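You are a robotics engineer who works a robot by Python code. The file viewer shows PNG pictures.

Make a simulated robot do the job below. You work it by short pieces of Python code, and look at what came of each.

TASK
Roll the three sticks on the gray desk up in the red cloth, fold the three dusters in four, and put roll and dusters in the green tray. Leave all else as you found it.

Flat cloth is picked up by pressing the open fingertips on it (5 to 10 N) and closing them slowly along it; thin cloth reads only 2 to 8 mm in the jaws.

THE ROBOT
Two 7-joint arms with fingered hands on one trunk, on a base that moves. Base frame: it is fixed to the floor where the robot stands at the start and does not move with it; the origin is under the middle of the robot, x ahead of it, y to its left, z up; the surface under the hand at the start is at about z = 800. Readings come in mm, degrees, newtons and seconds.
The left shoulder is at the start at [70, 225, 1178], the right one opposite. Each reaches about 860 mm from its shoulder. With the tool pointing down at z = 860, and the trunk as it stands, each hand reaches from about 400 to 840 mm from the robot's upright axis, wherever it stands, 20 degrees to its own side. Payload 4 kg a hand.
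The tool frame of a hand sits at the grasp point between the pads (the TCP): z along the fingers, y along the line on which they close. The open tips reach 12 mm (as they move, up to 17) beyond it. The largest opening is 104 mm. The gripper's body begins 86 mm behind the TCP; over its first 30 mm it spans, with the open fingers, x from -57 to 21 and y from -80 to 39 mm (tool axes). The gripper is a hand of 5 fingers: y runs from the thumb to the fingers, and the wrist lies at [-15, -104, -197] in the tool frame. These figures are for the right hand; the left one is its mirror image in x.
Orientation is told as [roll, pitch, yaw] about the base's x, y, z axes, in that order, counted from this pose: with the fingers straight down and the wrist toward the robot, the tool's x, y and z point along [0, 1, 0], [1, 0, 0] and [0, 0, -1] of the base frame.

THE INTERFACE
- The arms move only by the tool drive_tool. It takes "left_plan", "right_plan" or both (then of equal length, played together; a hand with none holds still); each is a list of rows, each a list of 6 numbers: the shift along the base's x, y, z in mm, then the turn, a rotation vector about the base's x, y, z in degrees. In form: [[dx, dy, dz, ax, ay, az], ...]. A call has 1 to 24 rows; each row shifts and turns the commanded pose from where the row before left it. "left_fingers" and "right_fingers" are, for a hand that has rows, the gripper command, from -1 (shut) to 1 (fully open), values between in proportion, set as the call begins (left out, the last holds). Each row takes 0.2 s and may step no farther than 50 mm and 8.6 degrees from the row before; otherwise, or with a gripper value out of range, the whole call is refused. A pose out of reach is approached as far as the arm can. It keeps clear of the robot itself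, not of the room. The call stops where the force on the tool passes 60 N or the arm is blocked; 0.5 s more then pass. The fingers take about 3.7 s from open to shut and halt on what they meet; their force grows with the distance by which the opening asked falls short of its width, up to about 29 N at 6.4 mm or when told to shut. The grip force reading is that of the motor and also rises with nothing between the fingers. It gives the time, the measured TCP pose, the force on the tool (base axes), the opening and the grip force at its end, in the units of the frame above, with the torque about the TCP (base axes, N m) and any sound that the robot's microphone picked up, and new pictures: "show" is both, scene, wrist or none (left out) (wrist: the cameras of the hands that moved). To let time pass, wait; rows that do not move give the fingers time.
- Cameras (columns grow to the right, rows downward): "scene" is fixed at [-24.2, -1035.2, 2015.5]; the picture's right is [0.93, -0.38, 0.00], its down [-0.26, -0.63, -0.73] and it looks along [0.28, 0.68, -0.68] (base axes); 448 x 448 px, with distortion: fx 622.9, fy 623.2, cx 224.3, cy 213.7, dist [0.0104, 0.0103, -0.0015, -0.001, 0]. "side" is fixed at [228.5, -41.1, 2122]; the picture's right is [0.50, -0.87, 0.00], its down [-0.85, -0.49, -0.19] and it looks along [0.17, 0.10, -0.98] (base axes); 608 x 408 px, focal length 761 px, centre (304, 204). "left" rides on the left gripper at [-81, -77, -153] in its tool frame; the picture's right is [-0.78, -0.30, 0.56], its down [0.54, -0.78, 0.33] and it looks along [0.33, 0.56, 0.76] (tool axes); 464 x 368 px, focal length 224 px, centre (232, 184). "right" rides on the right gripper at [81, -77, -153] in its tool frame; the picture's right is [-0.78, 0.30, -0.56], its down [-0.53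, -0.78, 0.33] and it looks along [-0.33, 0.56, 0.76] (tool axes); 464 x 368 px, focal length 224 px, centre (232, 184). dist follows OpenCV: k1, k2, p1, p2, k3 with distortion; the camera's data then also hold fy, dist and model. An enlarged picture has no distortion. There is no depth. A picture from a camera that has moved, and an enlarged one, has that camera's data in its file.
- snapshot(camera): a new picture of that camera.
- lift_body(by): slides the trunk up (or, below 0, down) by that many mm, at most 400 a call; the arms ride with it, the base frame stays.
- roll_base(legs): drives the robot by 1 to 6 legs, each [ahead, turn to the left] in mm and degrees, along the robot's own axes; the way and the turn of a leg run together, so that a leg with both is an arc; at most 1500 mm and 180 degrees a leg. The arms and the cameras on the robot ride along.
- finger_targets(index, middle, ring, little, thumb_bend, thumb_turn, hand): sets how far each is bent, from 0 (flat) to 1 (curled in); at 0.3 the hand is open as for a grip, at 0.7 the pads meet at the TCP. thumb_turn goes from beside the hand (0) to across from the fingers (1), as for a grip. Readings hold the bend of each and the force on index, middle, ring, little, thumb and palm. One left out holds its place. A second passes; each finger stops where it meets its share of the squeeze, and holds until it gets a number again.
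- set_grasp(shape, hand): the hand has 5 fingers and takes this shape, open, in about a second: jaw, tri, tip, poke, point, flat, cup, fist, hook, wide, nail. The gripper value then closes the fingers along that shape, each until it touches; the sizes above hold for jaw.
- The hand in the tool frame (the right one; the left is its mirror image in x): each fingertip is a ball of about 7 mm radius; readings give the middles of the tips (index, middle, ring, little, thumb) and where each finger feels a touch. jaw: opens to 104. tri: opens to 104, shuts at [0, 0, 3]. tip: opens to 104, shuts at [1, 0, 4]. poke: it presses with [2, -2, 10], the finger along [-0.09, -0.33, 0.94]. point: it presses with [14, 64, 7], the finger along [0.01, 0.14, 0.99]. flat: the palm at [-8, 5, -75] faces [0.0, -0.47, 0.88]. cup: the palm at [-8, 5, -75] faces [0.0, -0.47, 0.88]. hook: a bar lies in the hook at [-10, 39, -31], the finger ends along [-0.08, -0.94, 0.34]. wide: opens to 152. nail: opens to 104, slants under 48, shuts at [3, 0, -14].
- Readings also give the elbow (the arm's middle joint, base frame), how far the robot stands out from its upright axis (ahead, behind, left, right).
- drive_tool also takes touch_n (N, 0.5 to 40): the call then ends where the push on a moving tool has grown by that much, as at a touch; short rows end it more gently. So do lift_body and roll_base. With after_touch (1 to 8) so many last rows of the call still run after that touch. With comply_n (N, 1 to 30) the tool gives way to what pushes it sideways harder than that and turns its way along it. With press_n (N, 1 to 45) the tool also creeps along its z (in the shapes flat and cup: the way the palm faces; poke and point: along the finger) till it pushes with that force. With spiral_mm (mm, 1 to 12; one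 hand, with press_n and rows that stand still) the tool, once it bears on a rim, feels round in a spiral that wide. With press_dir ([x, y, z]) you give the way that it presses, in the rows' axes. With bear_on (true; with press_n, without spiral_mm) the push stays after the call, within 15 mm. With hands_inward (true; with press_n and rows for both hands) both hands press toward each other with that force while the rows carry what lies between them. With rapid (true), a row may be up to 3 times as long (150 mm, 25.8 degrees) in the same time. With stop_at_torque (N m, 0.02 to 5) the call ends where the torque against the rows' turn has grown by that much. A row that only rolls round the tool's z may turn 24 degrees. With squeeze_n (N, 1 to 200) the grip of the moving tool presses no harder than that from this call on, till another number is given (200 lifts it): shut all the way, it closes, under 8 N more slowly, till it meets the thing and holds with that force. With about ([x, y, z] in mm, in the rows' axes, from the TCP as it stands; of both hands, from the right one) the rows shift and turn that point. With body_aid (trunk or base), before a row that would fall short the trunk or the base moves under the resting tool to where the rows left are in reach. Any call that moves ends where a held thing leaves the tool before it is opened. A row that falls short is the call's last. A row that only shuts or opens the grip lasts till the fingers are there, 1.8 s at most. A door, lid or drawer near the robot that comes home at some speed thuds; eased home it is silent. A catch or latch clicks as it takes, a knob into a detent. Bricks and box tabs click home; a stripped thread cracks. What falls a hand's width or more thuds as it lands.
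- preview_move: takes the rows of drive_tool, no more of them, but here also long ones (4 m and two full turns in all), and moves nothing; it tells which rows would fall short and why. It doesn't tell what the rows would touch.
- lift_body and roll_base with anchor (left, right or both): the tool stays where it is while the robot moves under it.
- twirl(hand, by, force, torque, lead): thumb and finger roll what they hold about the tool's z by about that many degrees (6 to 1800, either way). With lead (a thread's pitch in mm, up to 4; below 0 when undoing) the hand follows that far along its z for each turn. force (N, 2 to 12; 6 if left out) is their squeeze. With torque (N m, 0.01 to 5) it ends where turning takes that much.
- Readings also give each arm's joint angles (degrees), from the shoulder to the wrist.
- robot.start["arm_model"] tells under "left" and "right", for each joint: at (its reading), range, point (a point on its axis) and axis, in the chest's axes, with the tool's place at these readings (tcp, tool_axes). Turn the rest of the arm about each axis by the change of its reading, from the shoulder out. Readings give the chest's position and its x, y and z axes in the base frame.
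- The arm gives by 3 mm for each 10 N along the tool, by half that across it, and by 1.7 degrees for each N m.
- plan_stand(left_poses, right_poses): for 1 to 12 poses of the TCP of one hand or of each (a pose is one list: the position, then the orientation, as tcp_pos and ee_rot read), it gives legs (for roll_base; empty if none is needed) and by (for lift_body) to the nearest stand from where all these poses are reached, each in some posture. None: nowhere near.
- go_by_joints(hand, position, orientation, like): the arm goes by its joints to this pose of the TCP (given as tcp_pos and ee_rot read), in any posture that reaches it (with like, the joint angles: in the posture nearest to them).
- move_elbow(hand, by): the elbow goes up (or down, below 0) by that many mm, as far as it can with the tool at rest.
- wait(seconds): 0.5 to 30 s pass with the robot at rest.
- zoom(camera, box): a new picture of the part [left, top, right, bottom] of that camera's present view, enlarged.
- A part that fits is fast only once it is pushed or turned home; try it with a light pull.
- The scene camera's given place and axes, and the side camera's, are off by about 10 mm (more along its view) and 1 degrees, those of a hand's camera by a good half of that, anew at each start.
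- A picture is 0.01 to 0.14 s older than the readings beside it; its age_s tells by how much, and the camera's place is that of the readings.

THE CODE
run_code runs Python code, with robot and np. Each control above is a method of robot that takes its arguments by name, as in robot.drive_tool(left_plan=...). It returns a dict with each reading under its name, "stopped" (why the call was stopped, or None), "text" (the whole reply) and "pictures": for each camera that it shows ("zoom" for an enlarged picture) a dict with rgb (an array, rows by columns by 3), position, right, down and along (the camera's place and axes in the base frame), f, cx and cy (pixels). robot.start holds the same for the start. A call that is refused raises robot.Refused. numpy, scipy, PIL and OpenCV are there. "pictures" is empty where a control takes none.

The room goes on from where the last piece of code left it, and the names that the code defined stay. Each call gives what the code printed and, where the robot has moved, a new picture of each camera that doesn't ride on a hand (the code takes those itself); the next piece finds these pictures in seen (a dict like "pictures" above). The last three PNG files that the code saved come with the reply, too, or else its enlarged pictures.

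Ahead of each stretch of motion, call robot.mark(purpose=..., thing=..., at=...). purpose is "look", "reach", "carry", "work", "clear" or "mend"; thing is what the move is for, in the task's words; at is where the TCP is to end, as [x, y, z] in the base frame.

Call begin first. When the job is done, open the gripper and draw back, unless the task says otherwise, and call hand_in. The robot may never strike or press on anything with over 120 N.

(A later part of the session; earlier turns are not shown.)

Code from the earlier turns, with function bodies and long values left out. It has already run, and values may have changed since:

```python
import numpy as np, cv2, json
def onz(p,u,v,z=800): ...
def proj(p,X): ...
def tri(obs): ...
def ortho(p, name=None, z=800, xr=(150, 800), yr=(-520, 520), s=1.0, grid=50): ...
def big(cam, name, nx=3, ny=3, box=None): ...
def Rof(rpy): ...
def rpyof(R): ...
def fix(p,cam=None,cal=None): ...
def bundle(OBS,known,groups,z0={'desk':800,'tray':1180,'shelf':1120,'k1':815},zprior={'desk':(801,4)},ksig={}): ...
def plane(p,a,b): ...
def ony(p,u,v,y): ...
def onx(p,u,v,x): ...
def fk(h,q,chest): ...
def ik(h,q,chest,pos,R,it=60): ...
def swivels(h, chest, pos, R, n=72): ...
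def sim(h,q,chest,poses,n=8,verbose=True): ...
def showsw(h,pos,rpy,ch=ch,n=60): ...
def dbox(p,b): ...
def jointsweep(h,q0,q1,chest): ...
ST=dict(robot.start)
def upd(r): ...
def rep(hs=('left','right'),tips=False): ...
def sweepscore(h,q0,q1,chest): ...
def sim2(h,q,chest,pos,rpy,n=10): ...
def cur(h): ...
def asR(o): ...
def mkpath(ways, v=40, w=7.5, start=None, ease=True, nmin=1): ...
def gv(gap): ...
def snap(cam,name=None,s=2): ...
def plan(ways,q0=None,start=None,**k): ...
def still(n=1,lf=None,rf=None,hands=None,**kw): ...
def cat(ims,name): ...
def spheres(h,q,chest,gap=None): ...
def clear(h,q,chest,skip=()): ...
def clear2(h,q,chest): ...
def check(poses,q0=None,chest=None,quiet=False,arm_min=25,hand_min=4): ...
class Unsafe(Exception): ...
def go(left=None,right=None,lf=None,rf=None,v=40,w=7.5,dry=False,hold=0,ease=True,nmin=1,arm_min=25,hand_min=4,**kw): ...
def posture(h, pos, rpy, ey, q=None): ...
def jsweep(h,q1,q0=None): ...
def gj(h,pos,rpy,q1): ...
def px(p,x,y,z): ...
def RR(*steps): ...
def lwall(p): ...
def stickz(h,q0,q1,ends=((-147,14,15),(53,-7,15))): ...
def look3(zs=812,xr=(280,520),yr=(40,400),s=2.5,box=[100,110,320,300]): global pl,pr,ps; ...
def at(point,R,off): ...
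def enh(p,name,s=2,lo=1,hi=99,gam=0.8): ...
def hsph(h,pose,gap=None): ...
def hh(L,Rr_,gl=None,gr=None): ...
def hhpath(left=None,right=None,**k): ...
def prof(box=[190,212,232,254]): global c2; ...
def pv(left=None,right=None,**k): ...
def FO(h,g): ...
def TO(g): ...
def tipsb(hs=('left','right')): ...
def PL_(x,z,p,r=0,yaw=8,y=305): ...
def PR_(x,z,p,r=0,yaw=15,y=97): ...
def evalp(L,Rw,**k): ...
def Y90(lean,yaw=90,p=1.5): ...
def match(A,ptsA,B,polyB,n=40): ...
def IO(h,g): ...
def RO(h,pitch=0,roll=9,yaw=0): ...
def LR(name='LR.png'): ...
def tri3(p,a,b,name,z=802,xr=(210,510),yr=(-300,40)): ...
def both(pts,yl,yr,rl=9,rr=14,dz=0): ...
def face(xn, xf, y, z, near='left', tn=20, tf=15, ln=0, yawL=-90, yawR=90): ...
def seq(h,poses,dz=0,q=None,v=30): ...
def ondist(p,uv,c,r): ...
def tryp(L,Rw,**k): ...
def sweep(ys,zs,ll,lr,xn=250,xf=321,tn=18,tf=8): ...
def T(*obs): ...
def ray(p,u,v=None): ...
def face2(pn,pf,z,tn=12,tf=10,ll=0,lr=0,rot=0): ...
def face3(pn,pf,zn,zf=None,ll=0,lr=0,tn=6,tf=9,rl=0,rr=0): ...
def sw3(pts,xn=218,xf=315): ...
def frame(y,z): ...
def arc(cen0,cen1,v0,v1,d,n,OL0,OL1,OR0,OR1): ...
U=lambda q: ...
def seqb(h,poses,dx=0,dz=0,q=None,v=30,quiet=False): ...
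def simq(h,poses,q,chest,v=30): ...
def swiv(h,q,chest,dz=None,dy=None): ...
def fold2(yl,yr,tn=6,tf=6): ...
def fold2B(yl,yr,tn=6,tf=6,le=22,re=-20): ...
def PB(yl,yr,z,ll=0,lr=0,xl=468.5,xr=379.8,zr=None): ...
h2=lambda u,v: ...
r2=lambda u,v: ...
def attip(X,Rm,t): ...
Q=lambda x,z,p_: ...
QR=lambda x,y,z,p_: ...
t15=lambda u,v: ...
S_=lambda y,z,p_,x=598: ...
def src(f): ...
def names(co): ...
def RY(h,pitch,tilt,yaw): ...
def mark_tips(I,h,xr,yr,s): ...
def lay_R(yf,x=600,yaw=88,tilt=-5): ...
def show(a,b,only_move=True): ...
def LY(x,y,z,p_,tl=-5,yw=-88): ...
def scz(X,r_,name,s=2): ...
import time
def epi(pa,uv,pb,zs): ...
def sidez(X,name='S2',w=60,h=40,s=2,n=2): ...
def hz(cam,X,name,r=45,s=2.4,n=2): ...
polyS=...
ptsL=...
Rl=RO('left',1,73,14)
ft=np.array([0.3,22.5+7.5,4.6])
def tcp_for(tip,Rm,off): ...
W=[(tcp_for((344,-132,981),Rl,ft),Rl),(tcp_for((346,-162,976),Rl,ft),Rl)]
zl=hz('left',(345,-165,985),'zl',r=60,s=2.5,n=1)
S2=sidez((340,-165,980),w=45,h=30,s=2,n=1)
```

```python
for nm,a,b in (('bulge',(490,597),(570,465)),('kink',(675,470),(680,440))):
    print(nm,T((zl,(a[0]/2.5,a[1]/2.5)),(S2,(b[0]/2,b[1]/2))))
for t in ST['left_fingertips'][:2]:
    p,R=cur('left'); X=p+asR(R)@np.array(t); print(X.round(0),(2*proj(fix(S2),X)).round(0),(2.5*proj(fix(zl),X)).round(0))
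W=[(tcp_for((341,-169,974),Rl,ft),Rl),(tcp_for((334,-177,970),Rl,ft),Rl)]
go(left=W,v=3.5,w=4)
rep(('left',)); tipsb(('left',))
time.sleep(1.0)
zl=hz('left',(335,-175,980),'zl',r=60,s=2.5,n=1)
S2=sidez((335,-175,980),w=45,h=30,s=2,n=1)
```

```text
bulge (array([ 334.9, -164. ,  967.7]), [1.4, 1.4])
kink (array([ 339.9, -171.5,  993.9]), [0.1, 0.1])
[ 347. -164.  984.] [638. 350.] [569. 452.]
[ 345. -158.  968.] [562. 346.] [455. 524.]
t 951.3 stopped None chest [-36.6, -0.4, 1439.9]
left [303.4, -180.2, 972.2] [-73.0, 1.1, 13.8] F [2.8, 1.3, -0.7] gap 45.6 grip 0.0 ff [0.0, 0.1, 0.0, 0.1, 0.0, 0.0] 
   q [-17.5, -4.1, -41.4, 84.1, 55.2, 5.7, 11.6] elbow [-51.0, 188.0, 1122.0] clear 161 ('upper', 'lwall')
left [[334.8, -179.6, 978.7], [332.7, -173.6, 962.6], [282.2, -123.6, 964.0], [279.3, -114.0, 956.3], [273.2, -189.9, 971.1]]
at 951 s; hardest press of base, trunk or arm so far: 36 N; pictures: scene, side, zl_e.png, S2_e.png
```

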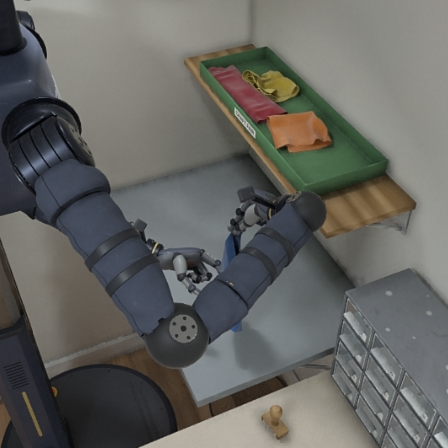

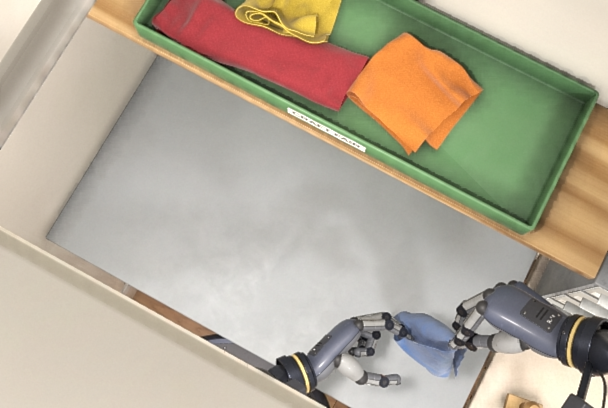

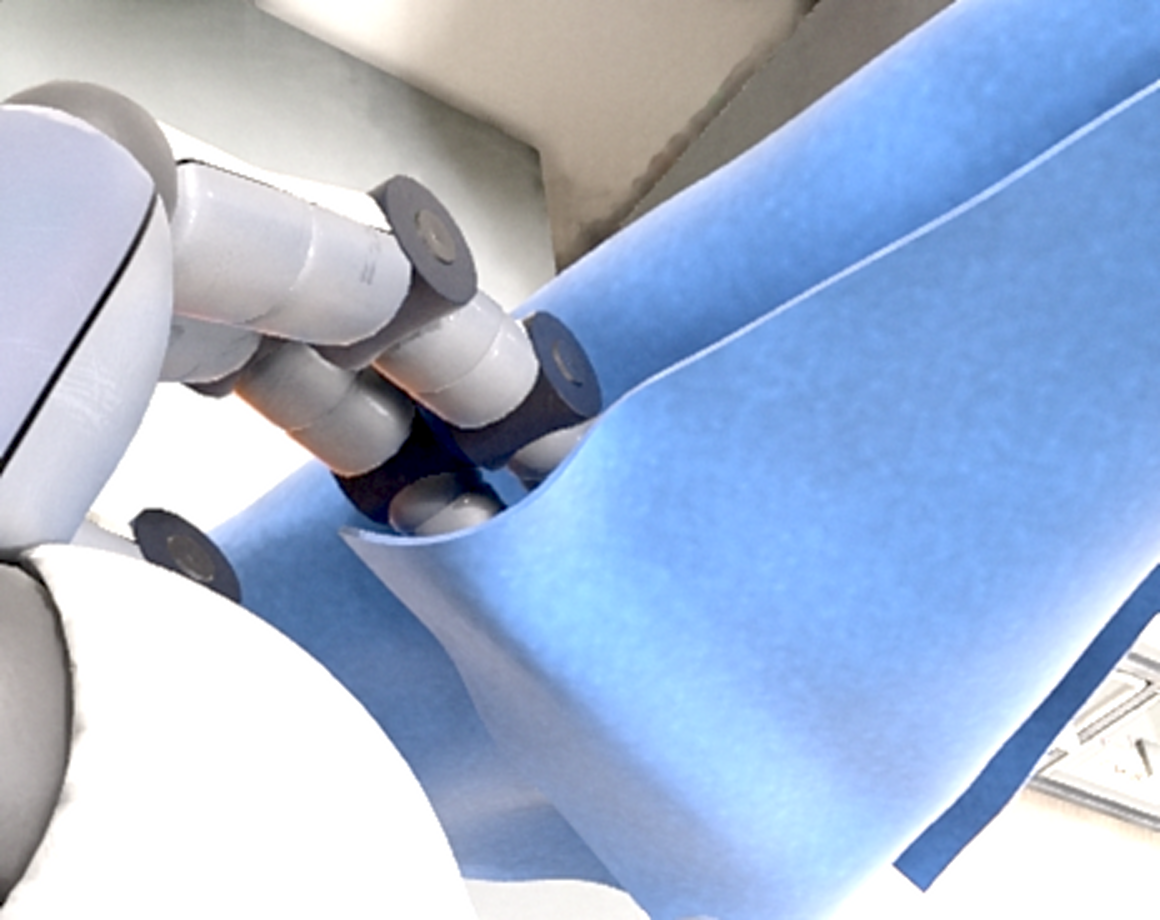

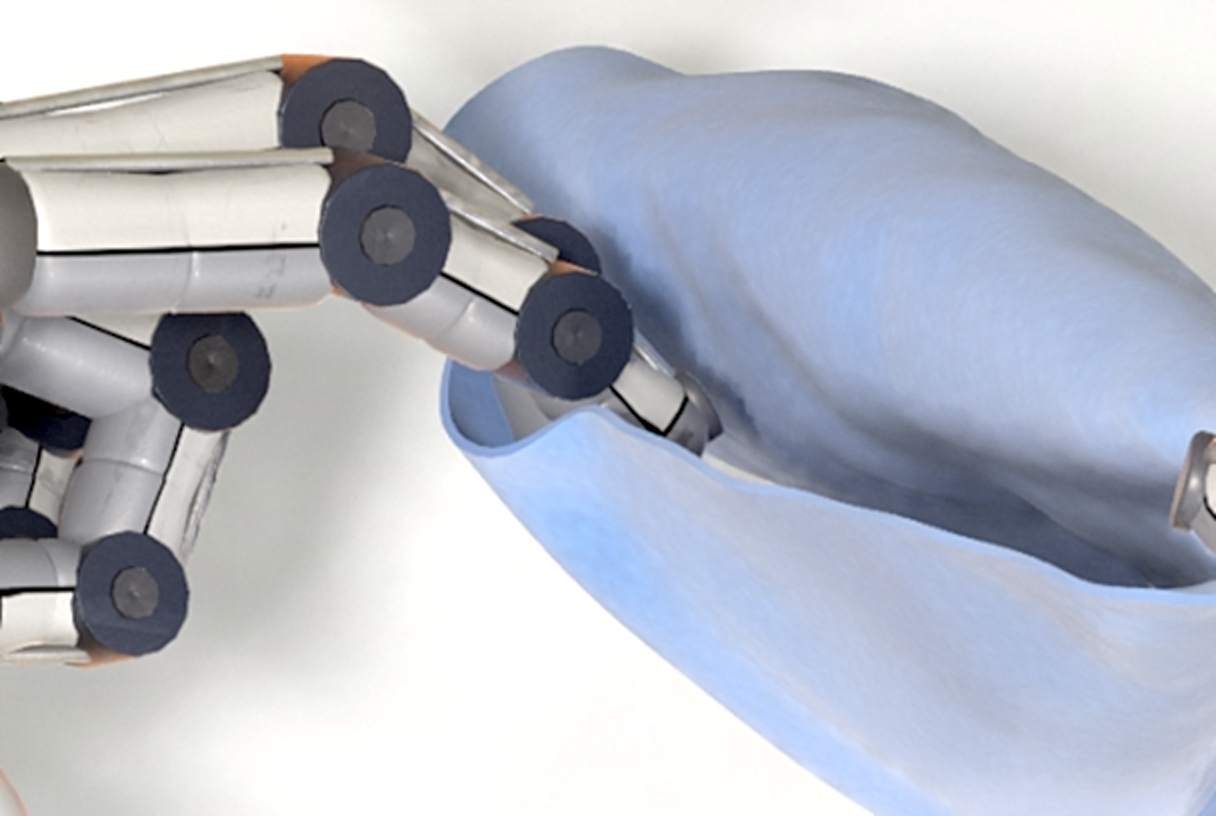

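```python
Rl2=RO('left',1,73,0)
P=tcp_for((321,-178,966),Rl2,(0.3,4,4.6)); print(P)
robot.mark(purpose='reach',thing='blue duster, second corner',at=P.round(0).tolist())
go(left=[(P,Rl2)],lf=-1,v=40,w=7,nmin=8,ease=False,hold=3,squeeze_n=15)
rep(('left',),tips=True); tipsb(('left',))
time.sleep(0.6)
zl=hz('left',(322,-175,975),'zl',r=60,s=2.5,n=1)
S2=sidez((330,-175,980),w=45,h=30,s=2,n=1)
```

```text
[ 317.  -173.7  967.7]
{'left_mean force': [0.58, 0.65, -0.3], 'right_mean force': [0.68, 0.0, -0.2]}
t 954.1 stopped None chest [-36.2, -0.2, 1439.9]
left [317.4, -174.0, 967.2] [-73.0, 0.9, 0.1] F [0.7, 0.7, -0.3] gap 0.0 grip 11.2 ff [0.1, 0.0, 0.0, 0.1, 0.0, 0.0] 
   q [-1.8, 7.8, -53.5, 82.6, 62.6, 1.5, 21.3] elbow [35.0, 254.0, 1111.0] clear 122 ('fore0.0', 'lwall')
   tips [[-10.1, 2.3, 4.7], [8.7, 3.3, 5.3], [25.5, -6.9, -55.0], [35.8, -7.3, -62.3], [0.6, -8.6, 3.5]] bend [0.7, 0.7, 0.95, 0.96, 0.7, 1.0]
left [[319.8, -181.4, 975.4], [320.5, -176.5, 957.3], [310.3, -114.0, 959.0], [309.7, -104.0, 951.3], [308.8, -177.2, 965.7]]
at 956 s; hardest press of base, trunk or arm so far: 36 N; pictures: scene, side, zl_e.png, S2_e.png
```

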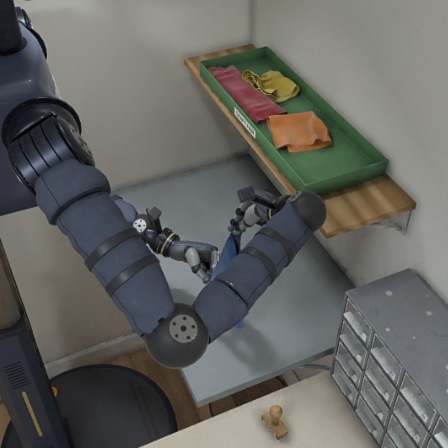

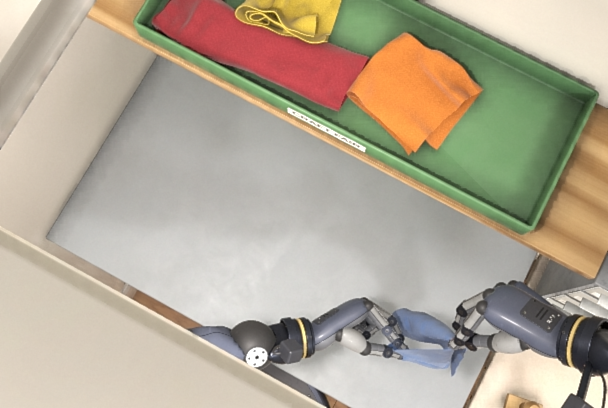

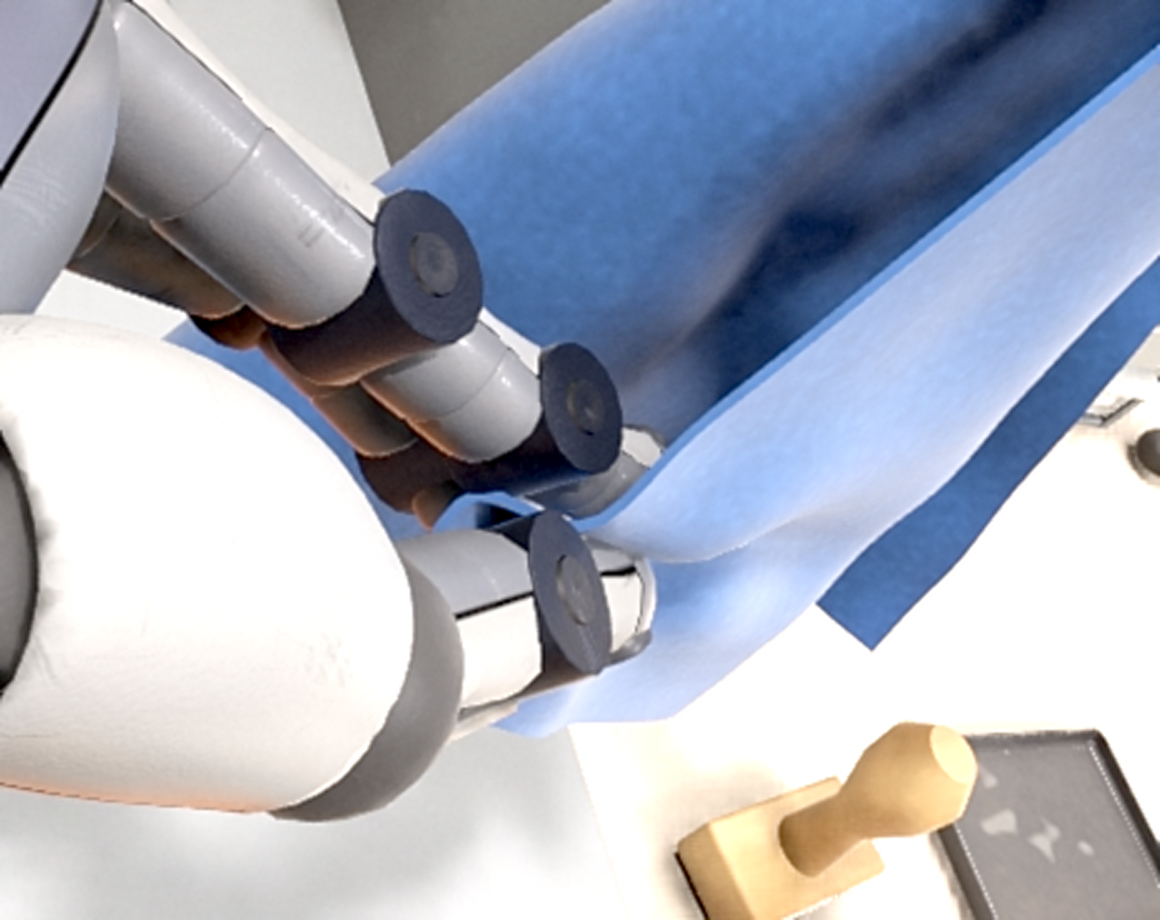

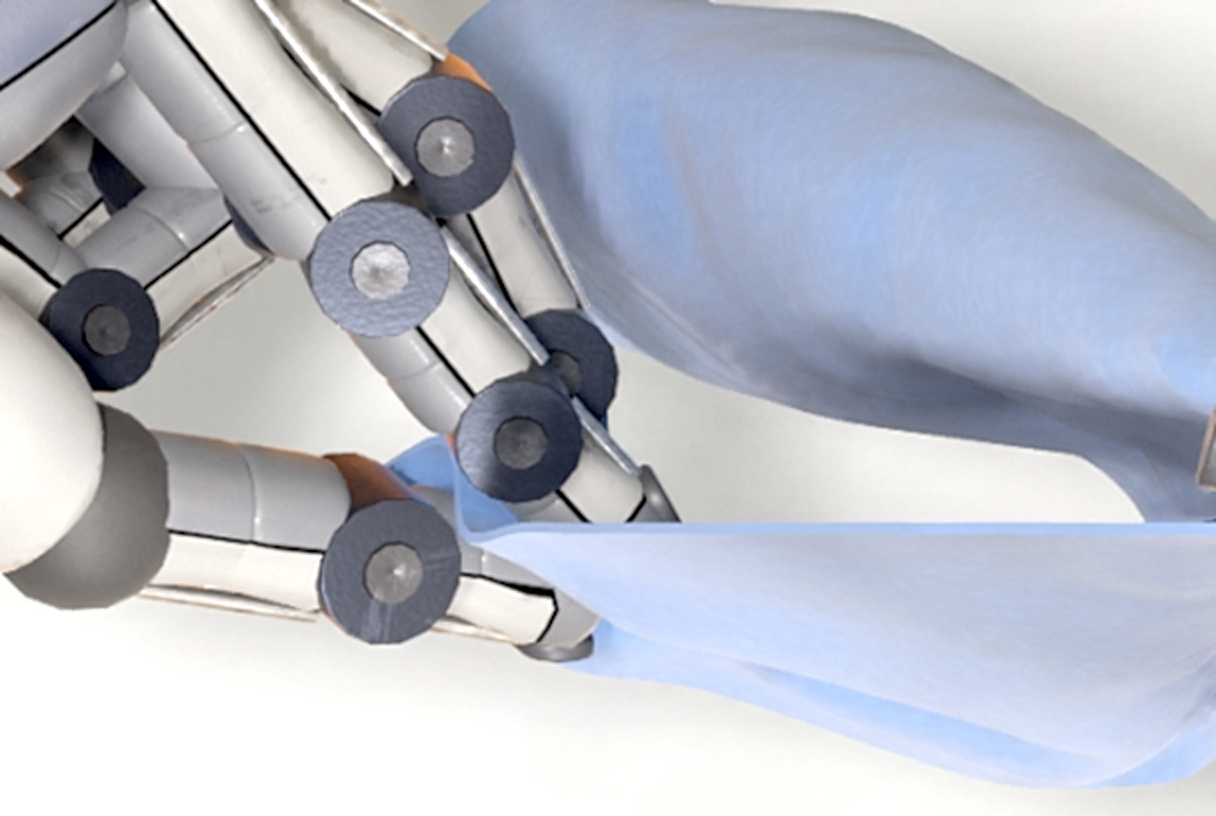

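```python
pl,Rl=cur('left'); pr,Rr=cur('right'); Rl=asR(Rl); Rr=asR(Rr)
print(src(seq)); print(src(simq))
for yc in (-100,-115):
    Lw,Rw=arc((pl+pr)/2,(372,yc,1066),pl-pr,(0,1,0),(200,194),4,Rl,RO('left',-16,10,5),Rr,RO('right',-16,20,0))
    print(yc,evalp(Lw,Rw,v=22,w=6),tryp(Lw,Rw,v=22,w=6))
    pts=[(372,1028,-16),(432,980,-15),(498,925,-14),(460,892,-15),(424,862,-17),(400,827,-20)]
    L2=Lw+[((x,yc+97,z),RO('left',p_,10,5)) for x,z,p_ in pts]; R2=Rw+[((x,yc-97,z),RO('right',p_,18,0)) for x,z,p_ in pts]
    print(evalp(L2,R2,v=22,w=6))
    seq('left',L2); seq('right',R2)
```

```text
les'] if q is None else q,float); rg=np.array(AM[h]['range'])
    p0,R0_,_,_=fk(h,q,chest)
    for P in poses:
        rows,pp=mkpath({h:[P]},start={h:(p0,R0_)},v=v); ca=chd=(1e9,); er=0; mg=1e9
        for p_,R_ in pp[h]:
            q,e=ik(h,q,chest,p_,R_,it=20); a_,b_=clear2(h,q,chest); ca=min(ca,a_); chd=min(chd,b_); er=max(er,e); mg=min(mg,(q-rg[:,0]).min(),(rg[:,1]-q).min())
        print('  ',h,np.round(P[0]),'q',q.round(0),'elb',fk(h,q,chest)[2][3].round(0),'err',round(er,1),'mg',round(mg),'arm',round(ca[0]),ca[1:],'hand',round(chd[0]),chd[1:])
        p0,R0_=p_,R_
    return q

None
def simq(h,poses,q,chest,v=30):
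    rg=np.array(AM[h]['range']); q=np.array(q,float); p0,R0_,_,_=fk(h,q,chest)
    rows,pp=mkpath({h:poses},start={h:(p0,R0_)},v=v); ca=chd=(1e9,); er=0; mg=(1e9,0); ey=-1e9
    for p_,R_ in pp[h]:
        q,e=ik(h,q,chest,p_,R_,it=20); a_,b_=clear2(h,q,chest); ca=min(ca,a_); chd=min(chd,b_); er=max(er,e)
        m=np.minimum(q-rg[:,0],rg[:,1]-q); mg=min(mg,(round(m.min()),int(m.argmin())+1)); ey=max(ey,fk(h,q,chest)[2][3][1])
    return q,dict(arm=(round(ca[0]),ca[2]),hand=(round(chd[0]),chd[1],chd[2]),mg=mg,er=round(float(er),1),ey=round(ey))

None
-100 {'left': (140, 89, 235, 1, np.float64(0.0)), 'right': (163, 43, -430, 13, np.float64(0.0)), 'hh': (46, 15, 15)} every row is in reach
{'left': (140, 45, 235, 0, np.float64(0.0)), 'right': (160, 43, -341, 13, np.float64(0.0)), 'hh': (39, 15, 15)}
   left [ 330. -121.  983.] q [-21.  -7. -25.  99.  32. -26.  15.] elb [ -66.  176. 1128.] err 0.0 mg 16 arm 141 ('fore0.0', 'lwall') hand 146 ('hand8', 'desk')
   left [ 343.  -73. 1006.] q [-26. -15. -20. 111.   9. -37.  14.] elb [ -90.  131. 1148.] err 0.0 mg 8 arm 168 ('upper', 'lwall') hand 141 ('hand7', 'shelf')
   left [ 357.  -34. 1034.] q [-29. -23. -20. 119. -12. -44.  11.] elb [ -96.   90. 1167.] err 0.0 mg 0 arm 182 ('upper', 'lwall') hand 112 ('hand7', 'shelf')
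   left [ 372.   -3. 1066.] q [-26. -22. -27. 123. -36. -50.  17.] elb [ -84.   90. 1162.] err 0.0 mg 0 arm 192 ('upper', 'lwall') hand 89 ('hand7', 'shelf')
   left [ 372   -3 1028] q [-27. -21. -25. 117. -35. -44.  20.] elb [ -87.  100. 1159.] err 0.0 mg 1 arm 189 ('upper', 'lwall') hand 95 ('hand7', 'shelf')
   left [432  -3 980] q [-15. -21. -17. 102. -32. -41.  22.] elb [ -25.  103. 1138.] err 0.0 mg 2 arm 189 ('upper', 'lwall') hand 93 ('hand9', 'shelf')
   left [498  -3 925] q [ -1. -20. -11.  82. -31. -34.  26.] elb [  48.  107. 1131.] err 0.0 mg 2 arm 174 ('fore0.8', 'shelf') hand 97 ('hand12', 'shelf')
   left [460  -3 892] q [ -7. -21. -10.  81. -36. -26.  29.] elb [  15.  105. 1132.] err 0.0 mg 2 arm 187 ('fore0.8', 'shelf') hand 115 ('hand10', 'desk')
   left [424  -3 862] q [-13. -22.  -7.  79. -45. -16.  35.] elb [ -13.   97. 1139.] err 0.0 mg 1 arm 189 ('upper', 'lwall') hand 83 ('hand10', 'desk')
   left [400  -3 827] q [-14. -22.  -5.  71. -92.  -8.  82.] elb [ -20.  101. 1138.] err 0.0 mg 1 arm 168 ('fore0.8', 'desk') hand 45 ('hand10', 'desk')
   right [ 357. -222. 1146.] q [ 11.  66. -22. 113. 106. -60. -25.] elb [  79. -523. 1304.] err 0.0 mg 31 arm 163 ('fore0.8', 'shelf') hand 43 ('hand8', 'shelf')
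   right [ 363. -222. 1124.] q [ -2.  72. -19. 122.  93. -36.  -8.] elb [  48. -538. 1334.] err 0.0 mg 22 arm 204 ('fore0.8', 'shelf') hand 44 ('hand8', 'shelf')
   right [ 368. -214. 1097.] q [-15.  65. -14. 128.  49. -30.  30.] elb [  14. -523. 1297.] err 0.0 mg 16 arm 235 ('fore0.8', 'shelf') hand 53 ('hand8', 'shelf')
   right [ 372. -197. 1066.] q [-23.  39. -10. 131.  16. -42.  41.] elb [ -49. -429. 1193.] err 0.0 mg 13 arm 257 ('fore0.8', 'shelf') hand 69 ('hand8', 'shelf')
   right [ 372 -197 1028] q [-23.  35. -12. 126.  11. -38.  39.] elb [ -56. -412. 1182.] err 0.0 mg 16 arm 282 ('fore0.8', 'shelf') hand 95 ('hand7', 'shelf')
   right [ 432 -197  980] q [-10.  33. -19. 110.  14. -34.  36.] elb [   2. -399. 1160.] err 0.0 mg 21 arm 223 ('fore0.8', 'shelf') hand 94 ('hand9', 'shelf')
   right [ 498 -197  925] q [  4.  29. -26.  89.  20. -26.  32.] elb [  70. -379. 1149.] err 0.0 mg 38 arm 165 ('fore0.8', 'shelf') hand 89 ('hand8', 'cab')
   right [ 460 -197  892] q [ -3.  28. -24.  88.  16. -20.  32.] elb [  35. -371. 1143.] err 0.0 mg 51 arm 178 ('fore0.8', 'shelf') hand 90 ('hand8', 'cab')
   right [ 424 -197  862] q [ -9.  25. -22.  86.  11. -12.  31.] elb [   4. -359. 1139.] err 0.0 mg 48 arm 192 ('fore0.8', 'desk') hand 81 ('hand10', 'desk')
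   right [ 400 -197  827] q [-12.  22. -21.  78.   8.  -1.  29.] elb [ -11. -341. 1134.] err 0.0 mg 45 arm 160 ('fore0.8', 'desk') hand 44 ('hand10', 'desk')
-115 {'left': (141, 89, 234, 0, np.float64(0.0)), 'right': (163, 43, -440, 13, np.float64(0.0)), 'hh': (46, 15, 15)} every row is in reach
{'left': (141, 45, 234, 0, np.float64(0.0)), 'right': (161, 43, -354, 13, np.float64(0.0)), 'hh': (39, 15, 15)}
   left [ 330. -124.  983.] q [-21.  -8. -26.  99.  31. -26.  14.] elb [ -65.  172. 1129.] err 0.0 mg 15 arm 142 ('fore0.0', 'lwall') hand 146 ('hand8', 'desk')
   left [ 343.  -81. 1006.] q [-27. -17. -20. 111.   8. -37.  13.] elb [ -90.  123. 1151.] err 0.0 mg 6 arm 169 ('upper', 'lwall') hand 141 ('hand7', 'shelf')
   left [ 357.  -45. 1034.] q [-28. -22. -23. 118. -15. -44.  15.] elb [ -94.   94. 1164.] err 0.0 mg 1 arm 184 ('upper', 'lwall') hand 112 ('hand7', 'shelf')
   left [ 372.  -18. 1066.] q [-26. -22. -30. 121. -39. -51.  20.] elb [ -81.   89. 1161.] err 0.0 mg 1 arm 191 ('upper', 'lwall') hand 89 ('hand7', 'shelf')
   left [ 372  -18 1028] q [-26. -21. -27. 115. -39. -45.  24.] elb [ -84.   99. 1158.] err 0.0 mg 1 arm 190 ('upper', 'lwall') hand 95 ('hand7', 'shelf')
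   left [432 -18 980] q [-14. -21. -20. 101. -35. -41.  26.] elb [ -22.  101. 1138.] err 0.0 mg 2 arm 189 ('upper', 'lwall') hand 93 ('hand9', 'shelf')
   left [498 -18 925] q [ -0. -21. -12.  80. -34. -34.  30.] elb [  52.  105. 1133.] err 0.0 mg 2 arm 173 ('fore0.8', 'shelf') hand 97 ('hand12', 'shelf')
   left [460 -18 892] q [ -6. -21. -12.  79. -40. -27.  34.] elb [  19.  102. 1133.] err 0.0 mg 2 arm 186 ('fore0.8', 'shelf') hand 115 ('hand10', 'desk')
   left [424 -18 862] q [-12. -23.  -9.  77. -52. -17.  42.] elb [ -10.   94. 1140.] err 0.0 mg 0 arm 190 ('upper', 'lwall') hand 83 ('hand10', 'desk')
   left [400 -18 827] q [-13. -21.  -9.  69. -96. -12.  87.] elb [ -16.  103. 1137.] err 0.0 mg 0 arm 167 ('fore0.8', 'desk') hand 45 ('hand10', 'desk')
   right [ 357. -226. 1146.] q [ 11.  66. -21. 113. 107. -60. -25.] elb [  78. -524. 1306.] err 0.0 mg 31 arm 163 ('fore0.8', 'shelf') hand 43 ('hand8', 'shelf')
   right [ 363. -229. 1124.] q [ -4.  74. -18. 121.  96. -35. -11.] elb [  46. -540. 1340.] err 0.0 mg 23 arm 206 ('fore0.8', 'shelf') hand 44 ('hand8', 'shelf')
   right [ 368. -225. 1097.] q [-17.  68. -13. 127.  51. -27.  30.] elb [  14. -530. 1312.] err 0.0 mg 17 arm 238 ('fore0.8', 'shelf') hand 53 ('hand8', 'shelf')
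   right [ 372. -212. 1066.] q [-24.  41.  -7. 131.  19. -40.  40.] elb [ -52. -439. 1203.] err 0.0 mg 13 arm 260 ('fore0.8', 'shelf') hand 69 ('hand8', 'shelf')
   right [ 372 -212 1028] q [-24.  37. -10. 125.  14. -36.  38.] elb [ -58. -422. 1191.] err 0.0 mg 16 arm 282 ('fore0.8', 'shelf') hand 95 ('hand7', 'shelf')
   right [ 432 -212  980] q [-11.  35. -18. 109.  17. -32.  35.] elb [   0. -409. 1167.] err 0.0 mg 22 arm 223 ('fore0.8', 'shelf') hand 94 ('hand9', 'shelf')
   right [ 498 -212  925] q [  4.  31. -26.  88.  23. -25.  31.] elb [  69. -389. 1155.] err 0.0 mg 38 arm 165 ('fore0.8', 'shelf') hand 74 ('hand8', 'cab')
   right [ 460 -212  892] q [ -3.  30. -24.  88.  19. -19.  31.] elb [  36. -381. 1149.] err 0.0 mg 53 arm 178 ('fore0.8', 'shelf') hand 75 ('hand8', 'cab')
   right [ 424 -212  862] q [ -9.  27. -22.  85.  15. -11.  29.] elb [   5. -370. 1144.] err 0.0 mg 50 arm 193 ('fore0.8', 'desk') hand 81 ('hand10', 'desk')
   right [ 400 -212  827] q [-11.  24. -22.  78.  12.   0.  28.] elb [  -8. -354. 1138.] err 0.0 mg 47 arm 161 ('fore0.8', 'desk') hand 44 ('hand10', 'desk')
at 956 s; hardest press of base, trunk or arm so far: 36 N; pictures: scene, side
```

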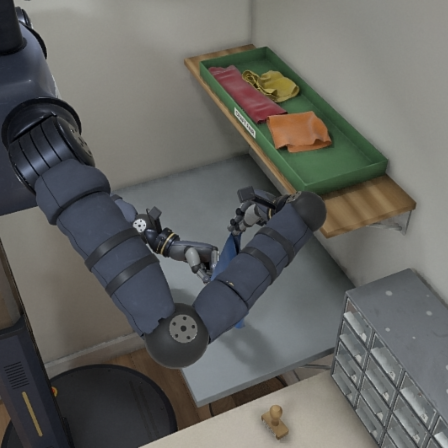

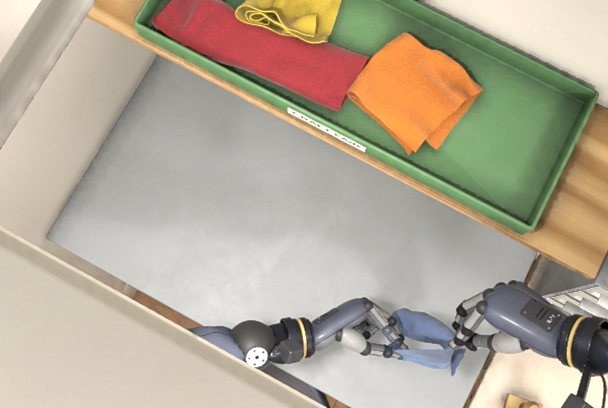

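```python
chest=np.array(ST['chest position'])
for yc,dz in ((-40,0),(-40,20),(-60,20),(-60,35)):
    Lw,Rw=arc((pl+pr)/2,(372,yc,1066),pl-pr,(0,1,0),(200,194),4,Rl,RO('left',-14,10,3),Rr,RO('right',-14,20,0))
    pts=[(372,1028,-14),(432,980,-14),(498,925,-13),(460,892,-13),(424,862,-14),(400,827,-15)]
    L2=Lw+[((x,yc+97,z),RO('left',p_,10,3)) for x,z,p_ in pts]; R2=Rw+[((x,yc-97,z),RO('right',p_,18,0)) for x,z,p_ in pts]
    q0=ST['left_joint angles'] if dz==0 else swiv('left',ST['left_joint angles'],chest,dz)
    if isinstance(q0,tuple): q0=q0[0]
    print(yc,dz,np.round(q0)); q,o=simq('left',L2,q0,chest); print(q.round(0),o); q,o=simq('right',R2,ST['right_joint angles'],chest); print(q.round(0),o)
```

```text
-40 0 [ -2.   8. -54.  83.  63.   2.  21.]
[-14. -13.  -6.  79. -22. -14.  19.] {'arm': (140, 'lwall'), 'hand': (50, 'hand10', 'desk'), 'mg': (9, 2), 'er': 0.0, 'ey': 234}
[-10.  16. -24.  81.  -7. -11.  42.] {'arm': (163, 'shelf'), 'hand': (43, 'hand8', 'shelf'), 'mg': (11, 4), 'er': 0.0, 'ey': -311}
-40 20 [ -2.   8. -54.  83.  63.   2.  21.]
[-14. -13.  -6.  79. -22. -14.  19.] {'arm': (140, 'lwall'), 'hand': (50, 'hand10', 'desk'), 'mg': (9, 2), 'er': 0.0, 'ey': 234}
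[-10.  16. -24.  81.  -7. -11.  42.] {'arm': (163, 'shelf'), 'hand': (43, 'hand8', 'shelf'), 'mg': (11, 4), 'er': 0.0, 'ey': -311}
-60 20 [ -2.   8. -54.  83.  63.   2.  21.]
[-14. -17.  -5.  78. -26. -13.  20.] {'arm': (143, 'lwall'), 'hand': (50, 'hand10', 'desk'), 'mg': (5, 2), 'er': 0.0, 'ey': 232}
[-10.  19. -24.  81.  -2. -10.  39.] {'arm': (164, 'shelf'), 'hand': (43, 'hand8', 'shelf'), 'mg': (12, 4), 'er': 0.0, 'ey': -325}
-60 35 [ -2.   8. -54.  83.  63.   2.  21.]
[-14. -17.  -5.  78. -26. -13.  20.] {'arm': (143, 'lwall'), 'hand': (50, 'hand10', 'desk'), 'mg': (5, 2), 'er': 0.0, 'ey': 232}
[-10.  19. -24.  81.  -2. -10.  39.] {'arm': (164, 'shelf'), 'hand': (43, 'hand8', 'shelf'), 'mg': (12, 4), 'er': 0.0, 'ey': -325}
at 956 s; hardest press of base, trunk or arm so far: 36 N; pictures: none, as the robot has not moved
```

```python
Lw,Rw=arc((pl+pr)/2,(372,-40,1066),pl-pr,(0,1,0),(200,194),4,Rl,RO('left',-14,10,3),Rr,RO('right',-14,20,0))
robot.mark(purpose='work',thing='blue duster (spread it)',at=[372,-40,1066])
r=go(Lw,Rw,v=20,w=5.5)
rep()
time.sleep(2.5)
a,b=LR(); C=scz((375,-40,960),60,'C',s=2); S2=sidez((375,-40,1000),w=110,h=74,s=2,n=1)
```

```text
t 959.2 stopped None chest [-36.4, 0.0, 1439.7]
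left [371.7, 57.4, 1066.1] [-10.2, -14.1, 3.0] F [0.8, 0.3, -1.9] gap 0.0 grip 14.6 ff [0.0, 0.0, 0.1, 0.0, 0.0, 0.1] 
   q [-8.8, 12.9, -36.7, 129.3, -22.1, -69.8, 44.8] elbow [0.0, 287.0, 1117.0] clear 87 ('hand7', 'shelf')
right [371.3, -136.4, 1066.1] [20.1, -14.3, 0.1] F [0.5, 0.0, 3.1] gap 0.0 grip 14.7 ff [0.0, 0.0, 0.0, 0.0, 0.0, 0.0] 
   q [-15.4, 32.5, -21.1, 132.3, 5.4, -51.0, 45.8] elbow [-24.0, -396.0, 1163.0] clear 87 ('hand7', 'shelf')
C (448, 448, 3) 2325.5 258.6 121.9
at 962 s; hardest press of base, trunk or arm so far: 36 N; pictures: scene, side, C.png, C_e.png, S2_e.png
```

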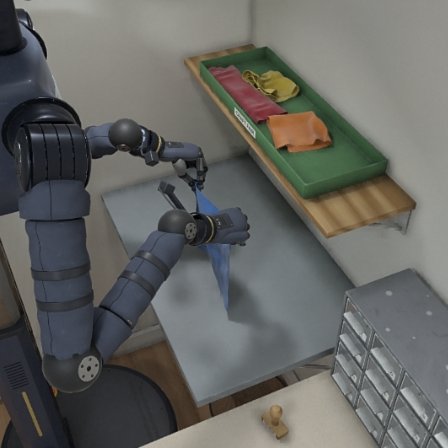

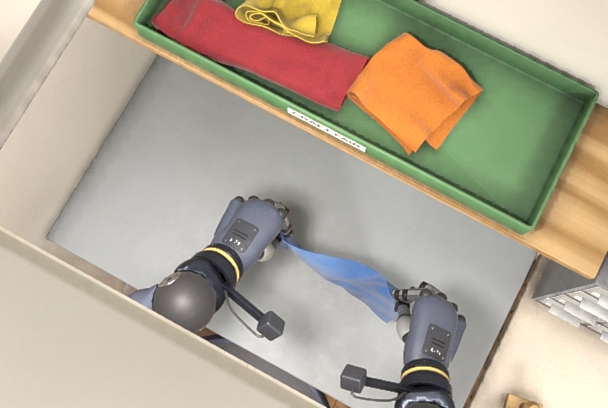

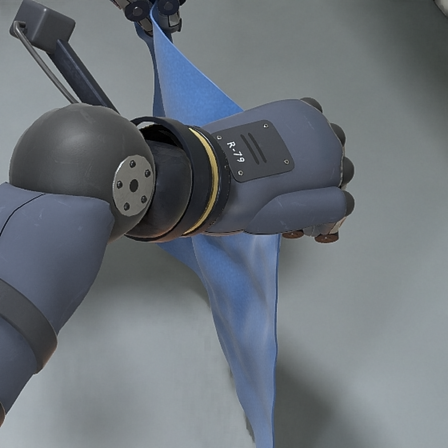

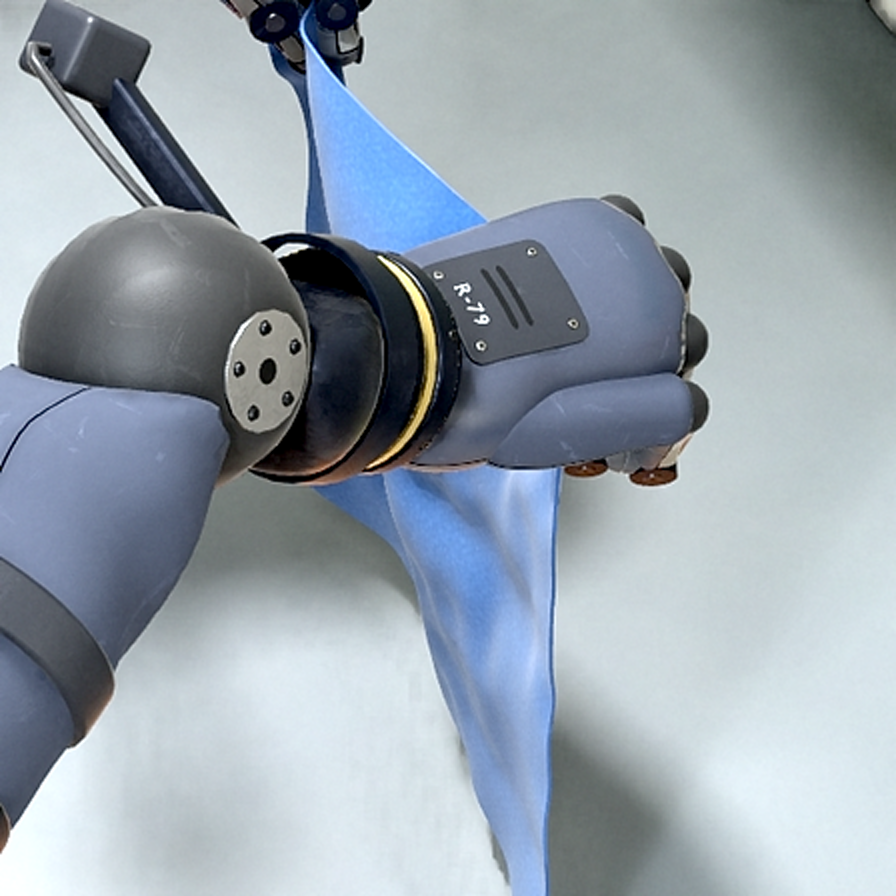

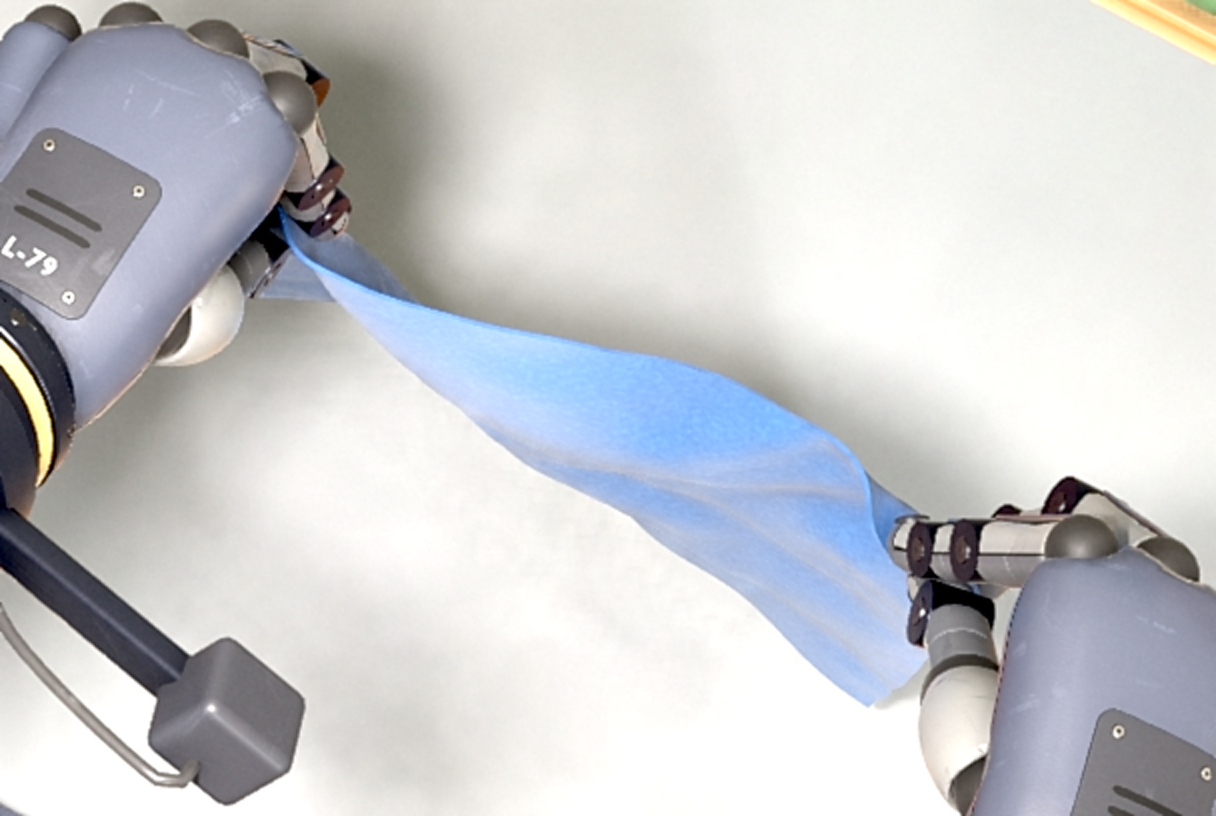

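```python
a,b=LR()
```

```text
at 962 s; hardest press of base, trunk or arm so far: 36 N; pictures: LR.png
```

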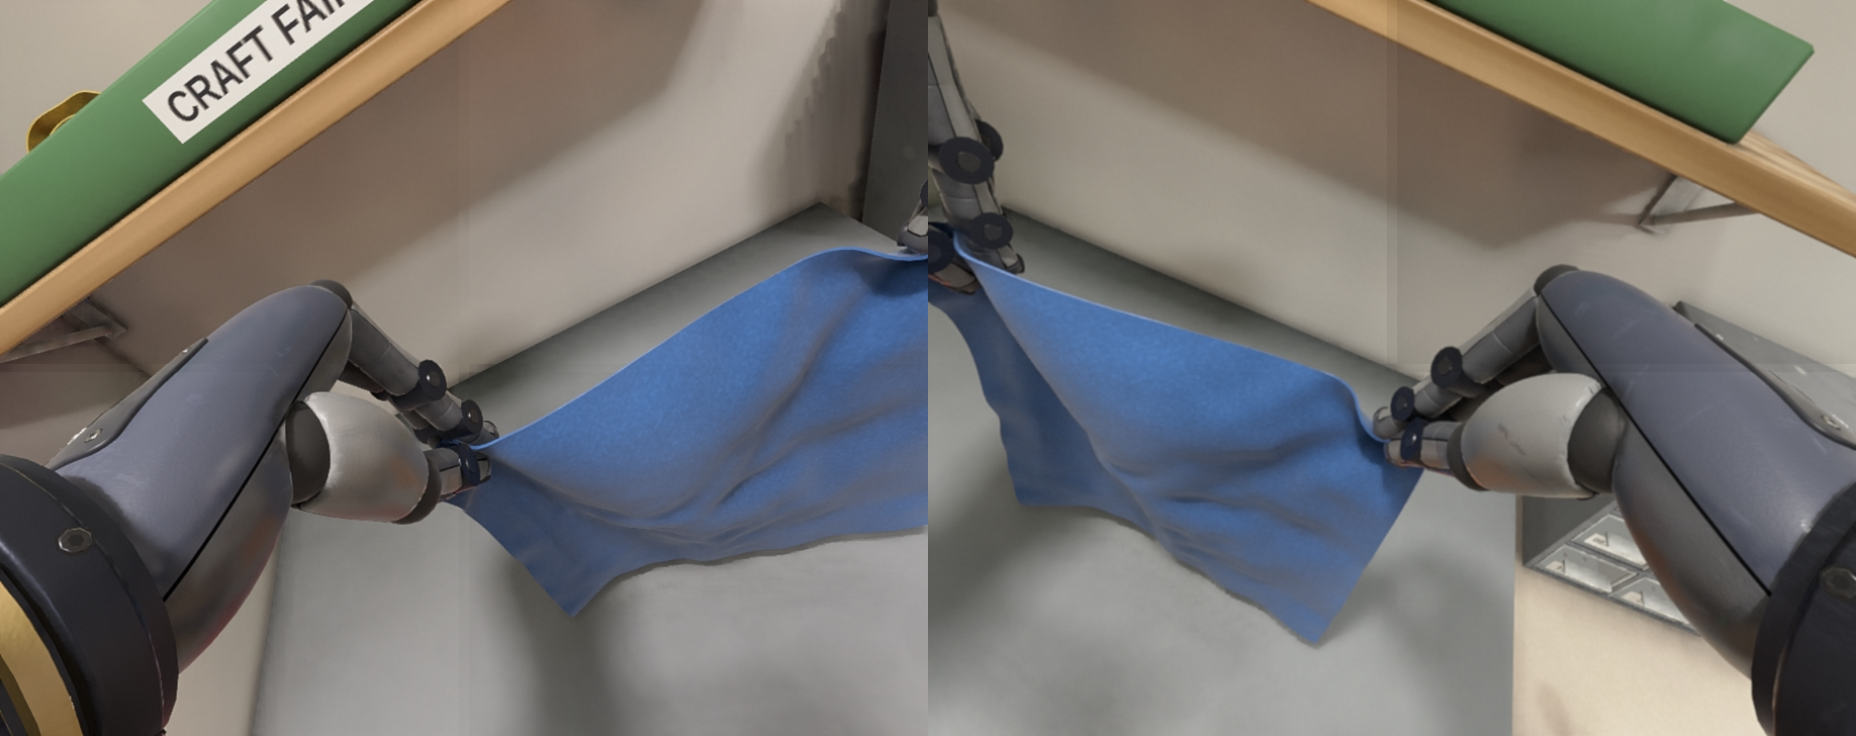

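```python
print('H',T((a,(573,615)),(b,(92,503))), T((a,(573,615)),(b,(92,503)),(S2,(250/2,297/2))))
print('E',T((b,(389,645)),(S2,(870/2,707/2))))
print('top bump',T((b,(402,375)),(a,(830,252)),(S2,(850/2,450/2))))
match(fix(a),[(620,577),(700,562),(800,545),(900,530)],fix(b),np.array([(92,503),(170,510),(215,530),(260,565),(310,595),(389,645)]))
match(fix(a),[(520,432),(600,385),(700,322),(780,270),(830,252),(890,256)],fix(b),np.array([(30,250),(100,285),(200,315),(300,343),(402,375),(430,410),(455,440)]))
```

```text
H (array([364.8,  83. , 846.8]), [0.6, 0.6]) (array([365.4,  78.2, 853.6]), [4.5, 2.4, 6.9])
E (array([ 356.6, -152.9,  824.1]), [0.7, 0.7])
top bump (array([ 385.3,  -96.3, 1069. ]), [2.7, 1.9, 2.2])
(620, 577) [160. 509.] [376.7  40.1 851.4] [0.1, 0.1]
(700, 562) [144. 508.] [327.1  -9.7 986.5] [0.0, 0.0]
(800, 545) [122. 506.] [ 302.2  -33.3 1053.2] [0.0, 0.0]
(900, 530) [ 96. 503.] [ 289.5  -44.1 1086.8] [0.0, 0.0]
(520, 432) [ 64. 267.] [ 356.5   27.8 1082.5] [0.8, 0.8]
(600, 385) [167. 305.] [ 363.9   -4.4 1077.6] [0.0, 0.0]
(700, 322) [282. 338.] [ 373.1  -45.4 1075.5] [0.0, 0.0]
(780, 270) [384. 369.] [ 391.3  -84.5 1062.5] [0.0, 0.0]
(830, 252) [368. 364.] [ 365.   -82.9 1089.2] [0.0, 0.0]
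(890, 256) [233. 324.] [ 320.8  -60.3 1130.5] [0.0, 0.0]
at 962 s; hardest press of base, trunk or arm so far: 36 N; pictures: none, as the robot has not moved
```

```python
pts=[(368,1050,-14,-12),(380,1026,-14,-20),(432,979,-14,-21),(497,922,-13,-21)]
Lw=[((x+2,60,z+dz),RO('left',p_,10,3)) for x,z,p_,dz in pts]; Rw=[((x-2,-139,z),RO('right',p_,22,0)) for x,z,p_,dz in pts]
print(evalp(Lw,Rw,v=18,w=6))
robot.mark(purpose='work',thing='blue duster (first fold)',at=[497,-40,912])
r=go(Lw,Rw,v=15,w=6)
rep()
time.sleep(1)
a,b=LR(); p=big('side',None,3,3); tri3(p,a,b,'t3.png',z=802,xr=(300,560),yr=(-220,140))
```

```text
{'left': (81, 91, 294, 16, np.float64(0.0)), 'right': (164, 92, -359, 12, np.float64(0.0)), 'hh': (57, 15, 15)}
t 965.6 stopped None chest [-36.4, -0.1, 1440.4]
left [498.6, 59.8, 900.8] [-9.9, -13.0, 3.0] F [-0.7, 0.3, 1.1] gap 0.0 grip 15.7 ff [0.0, 0.1, 0.0, 0.0, 0.0, 0.0] 
   q [8.2, 9.9, -36.6, 82.5, -19.9, -40.7, 56.5] elbow [96.0, 270.0, 1119.0] clear 106 ('fore0.0', 'lwall')
right [495.1, -139.5, 922.4] [21.7, -12.7, 0.0] F [1.0, -0.9, 3.8] gap 0.0 grip 15.0 ff [0.0, 0.1, 0.0, 0.0, 0.1, 0.0] 
   q [5.8, 25.4, -31.1, 88.1, 15.1, -27.3, 38.9] elbow [81.0, -358.0, 1141.0] clear 111 ('hand13', 'shelf')
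at 971 s; hardest press of base, trunk or arm so far: 36 N; pictures: scene, side, LR.png, t3.png
```

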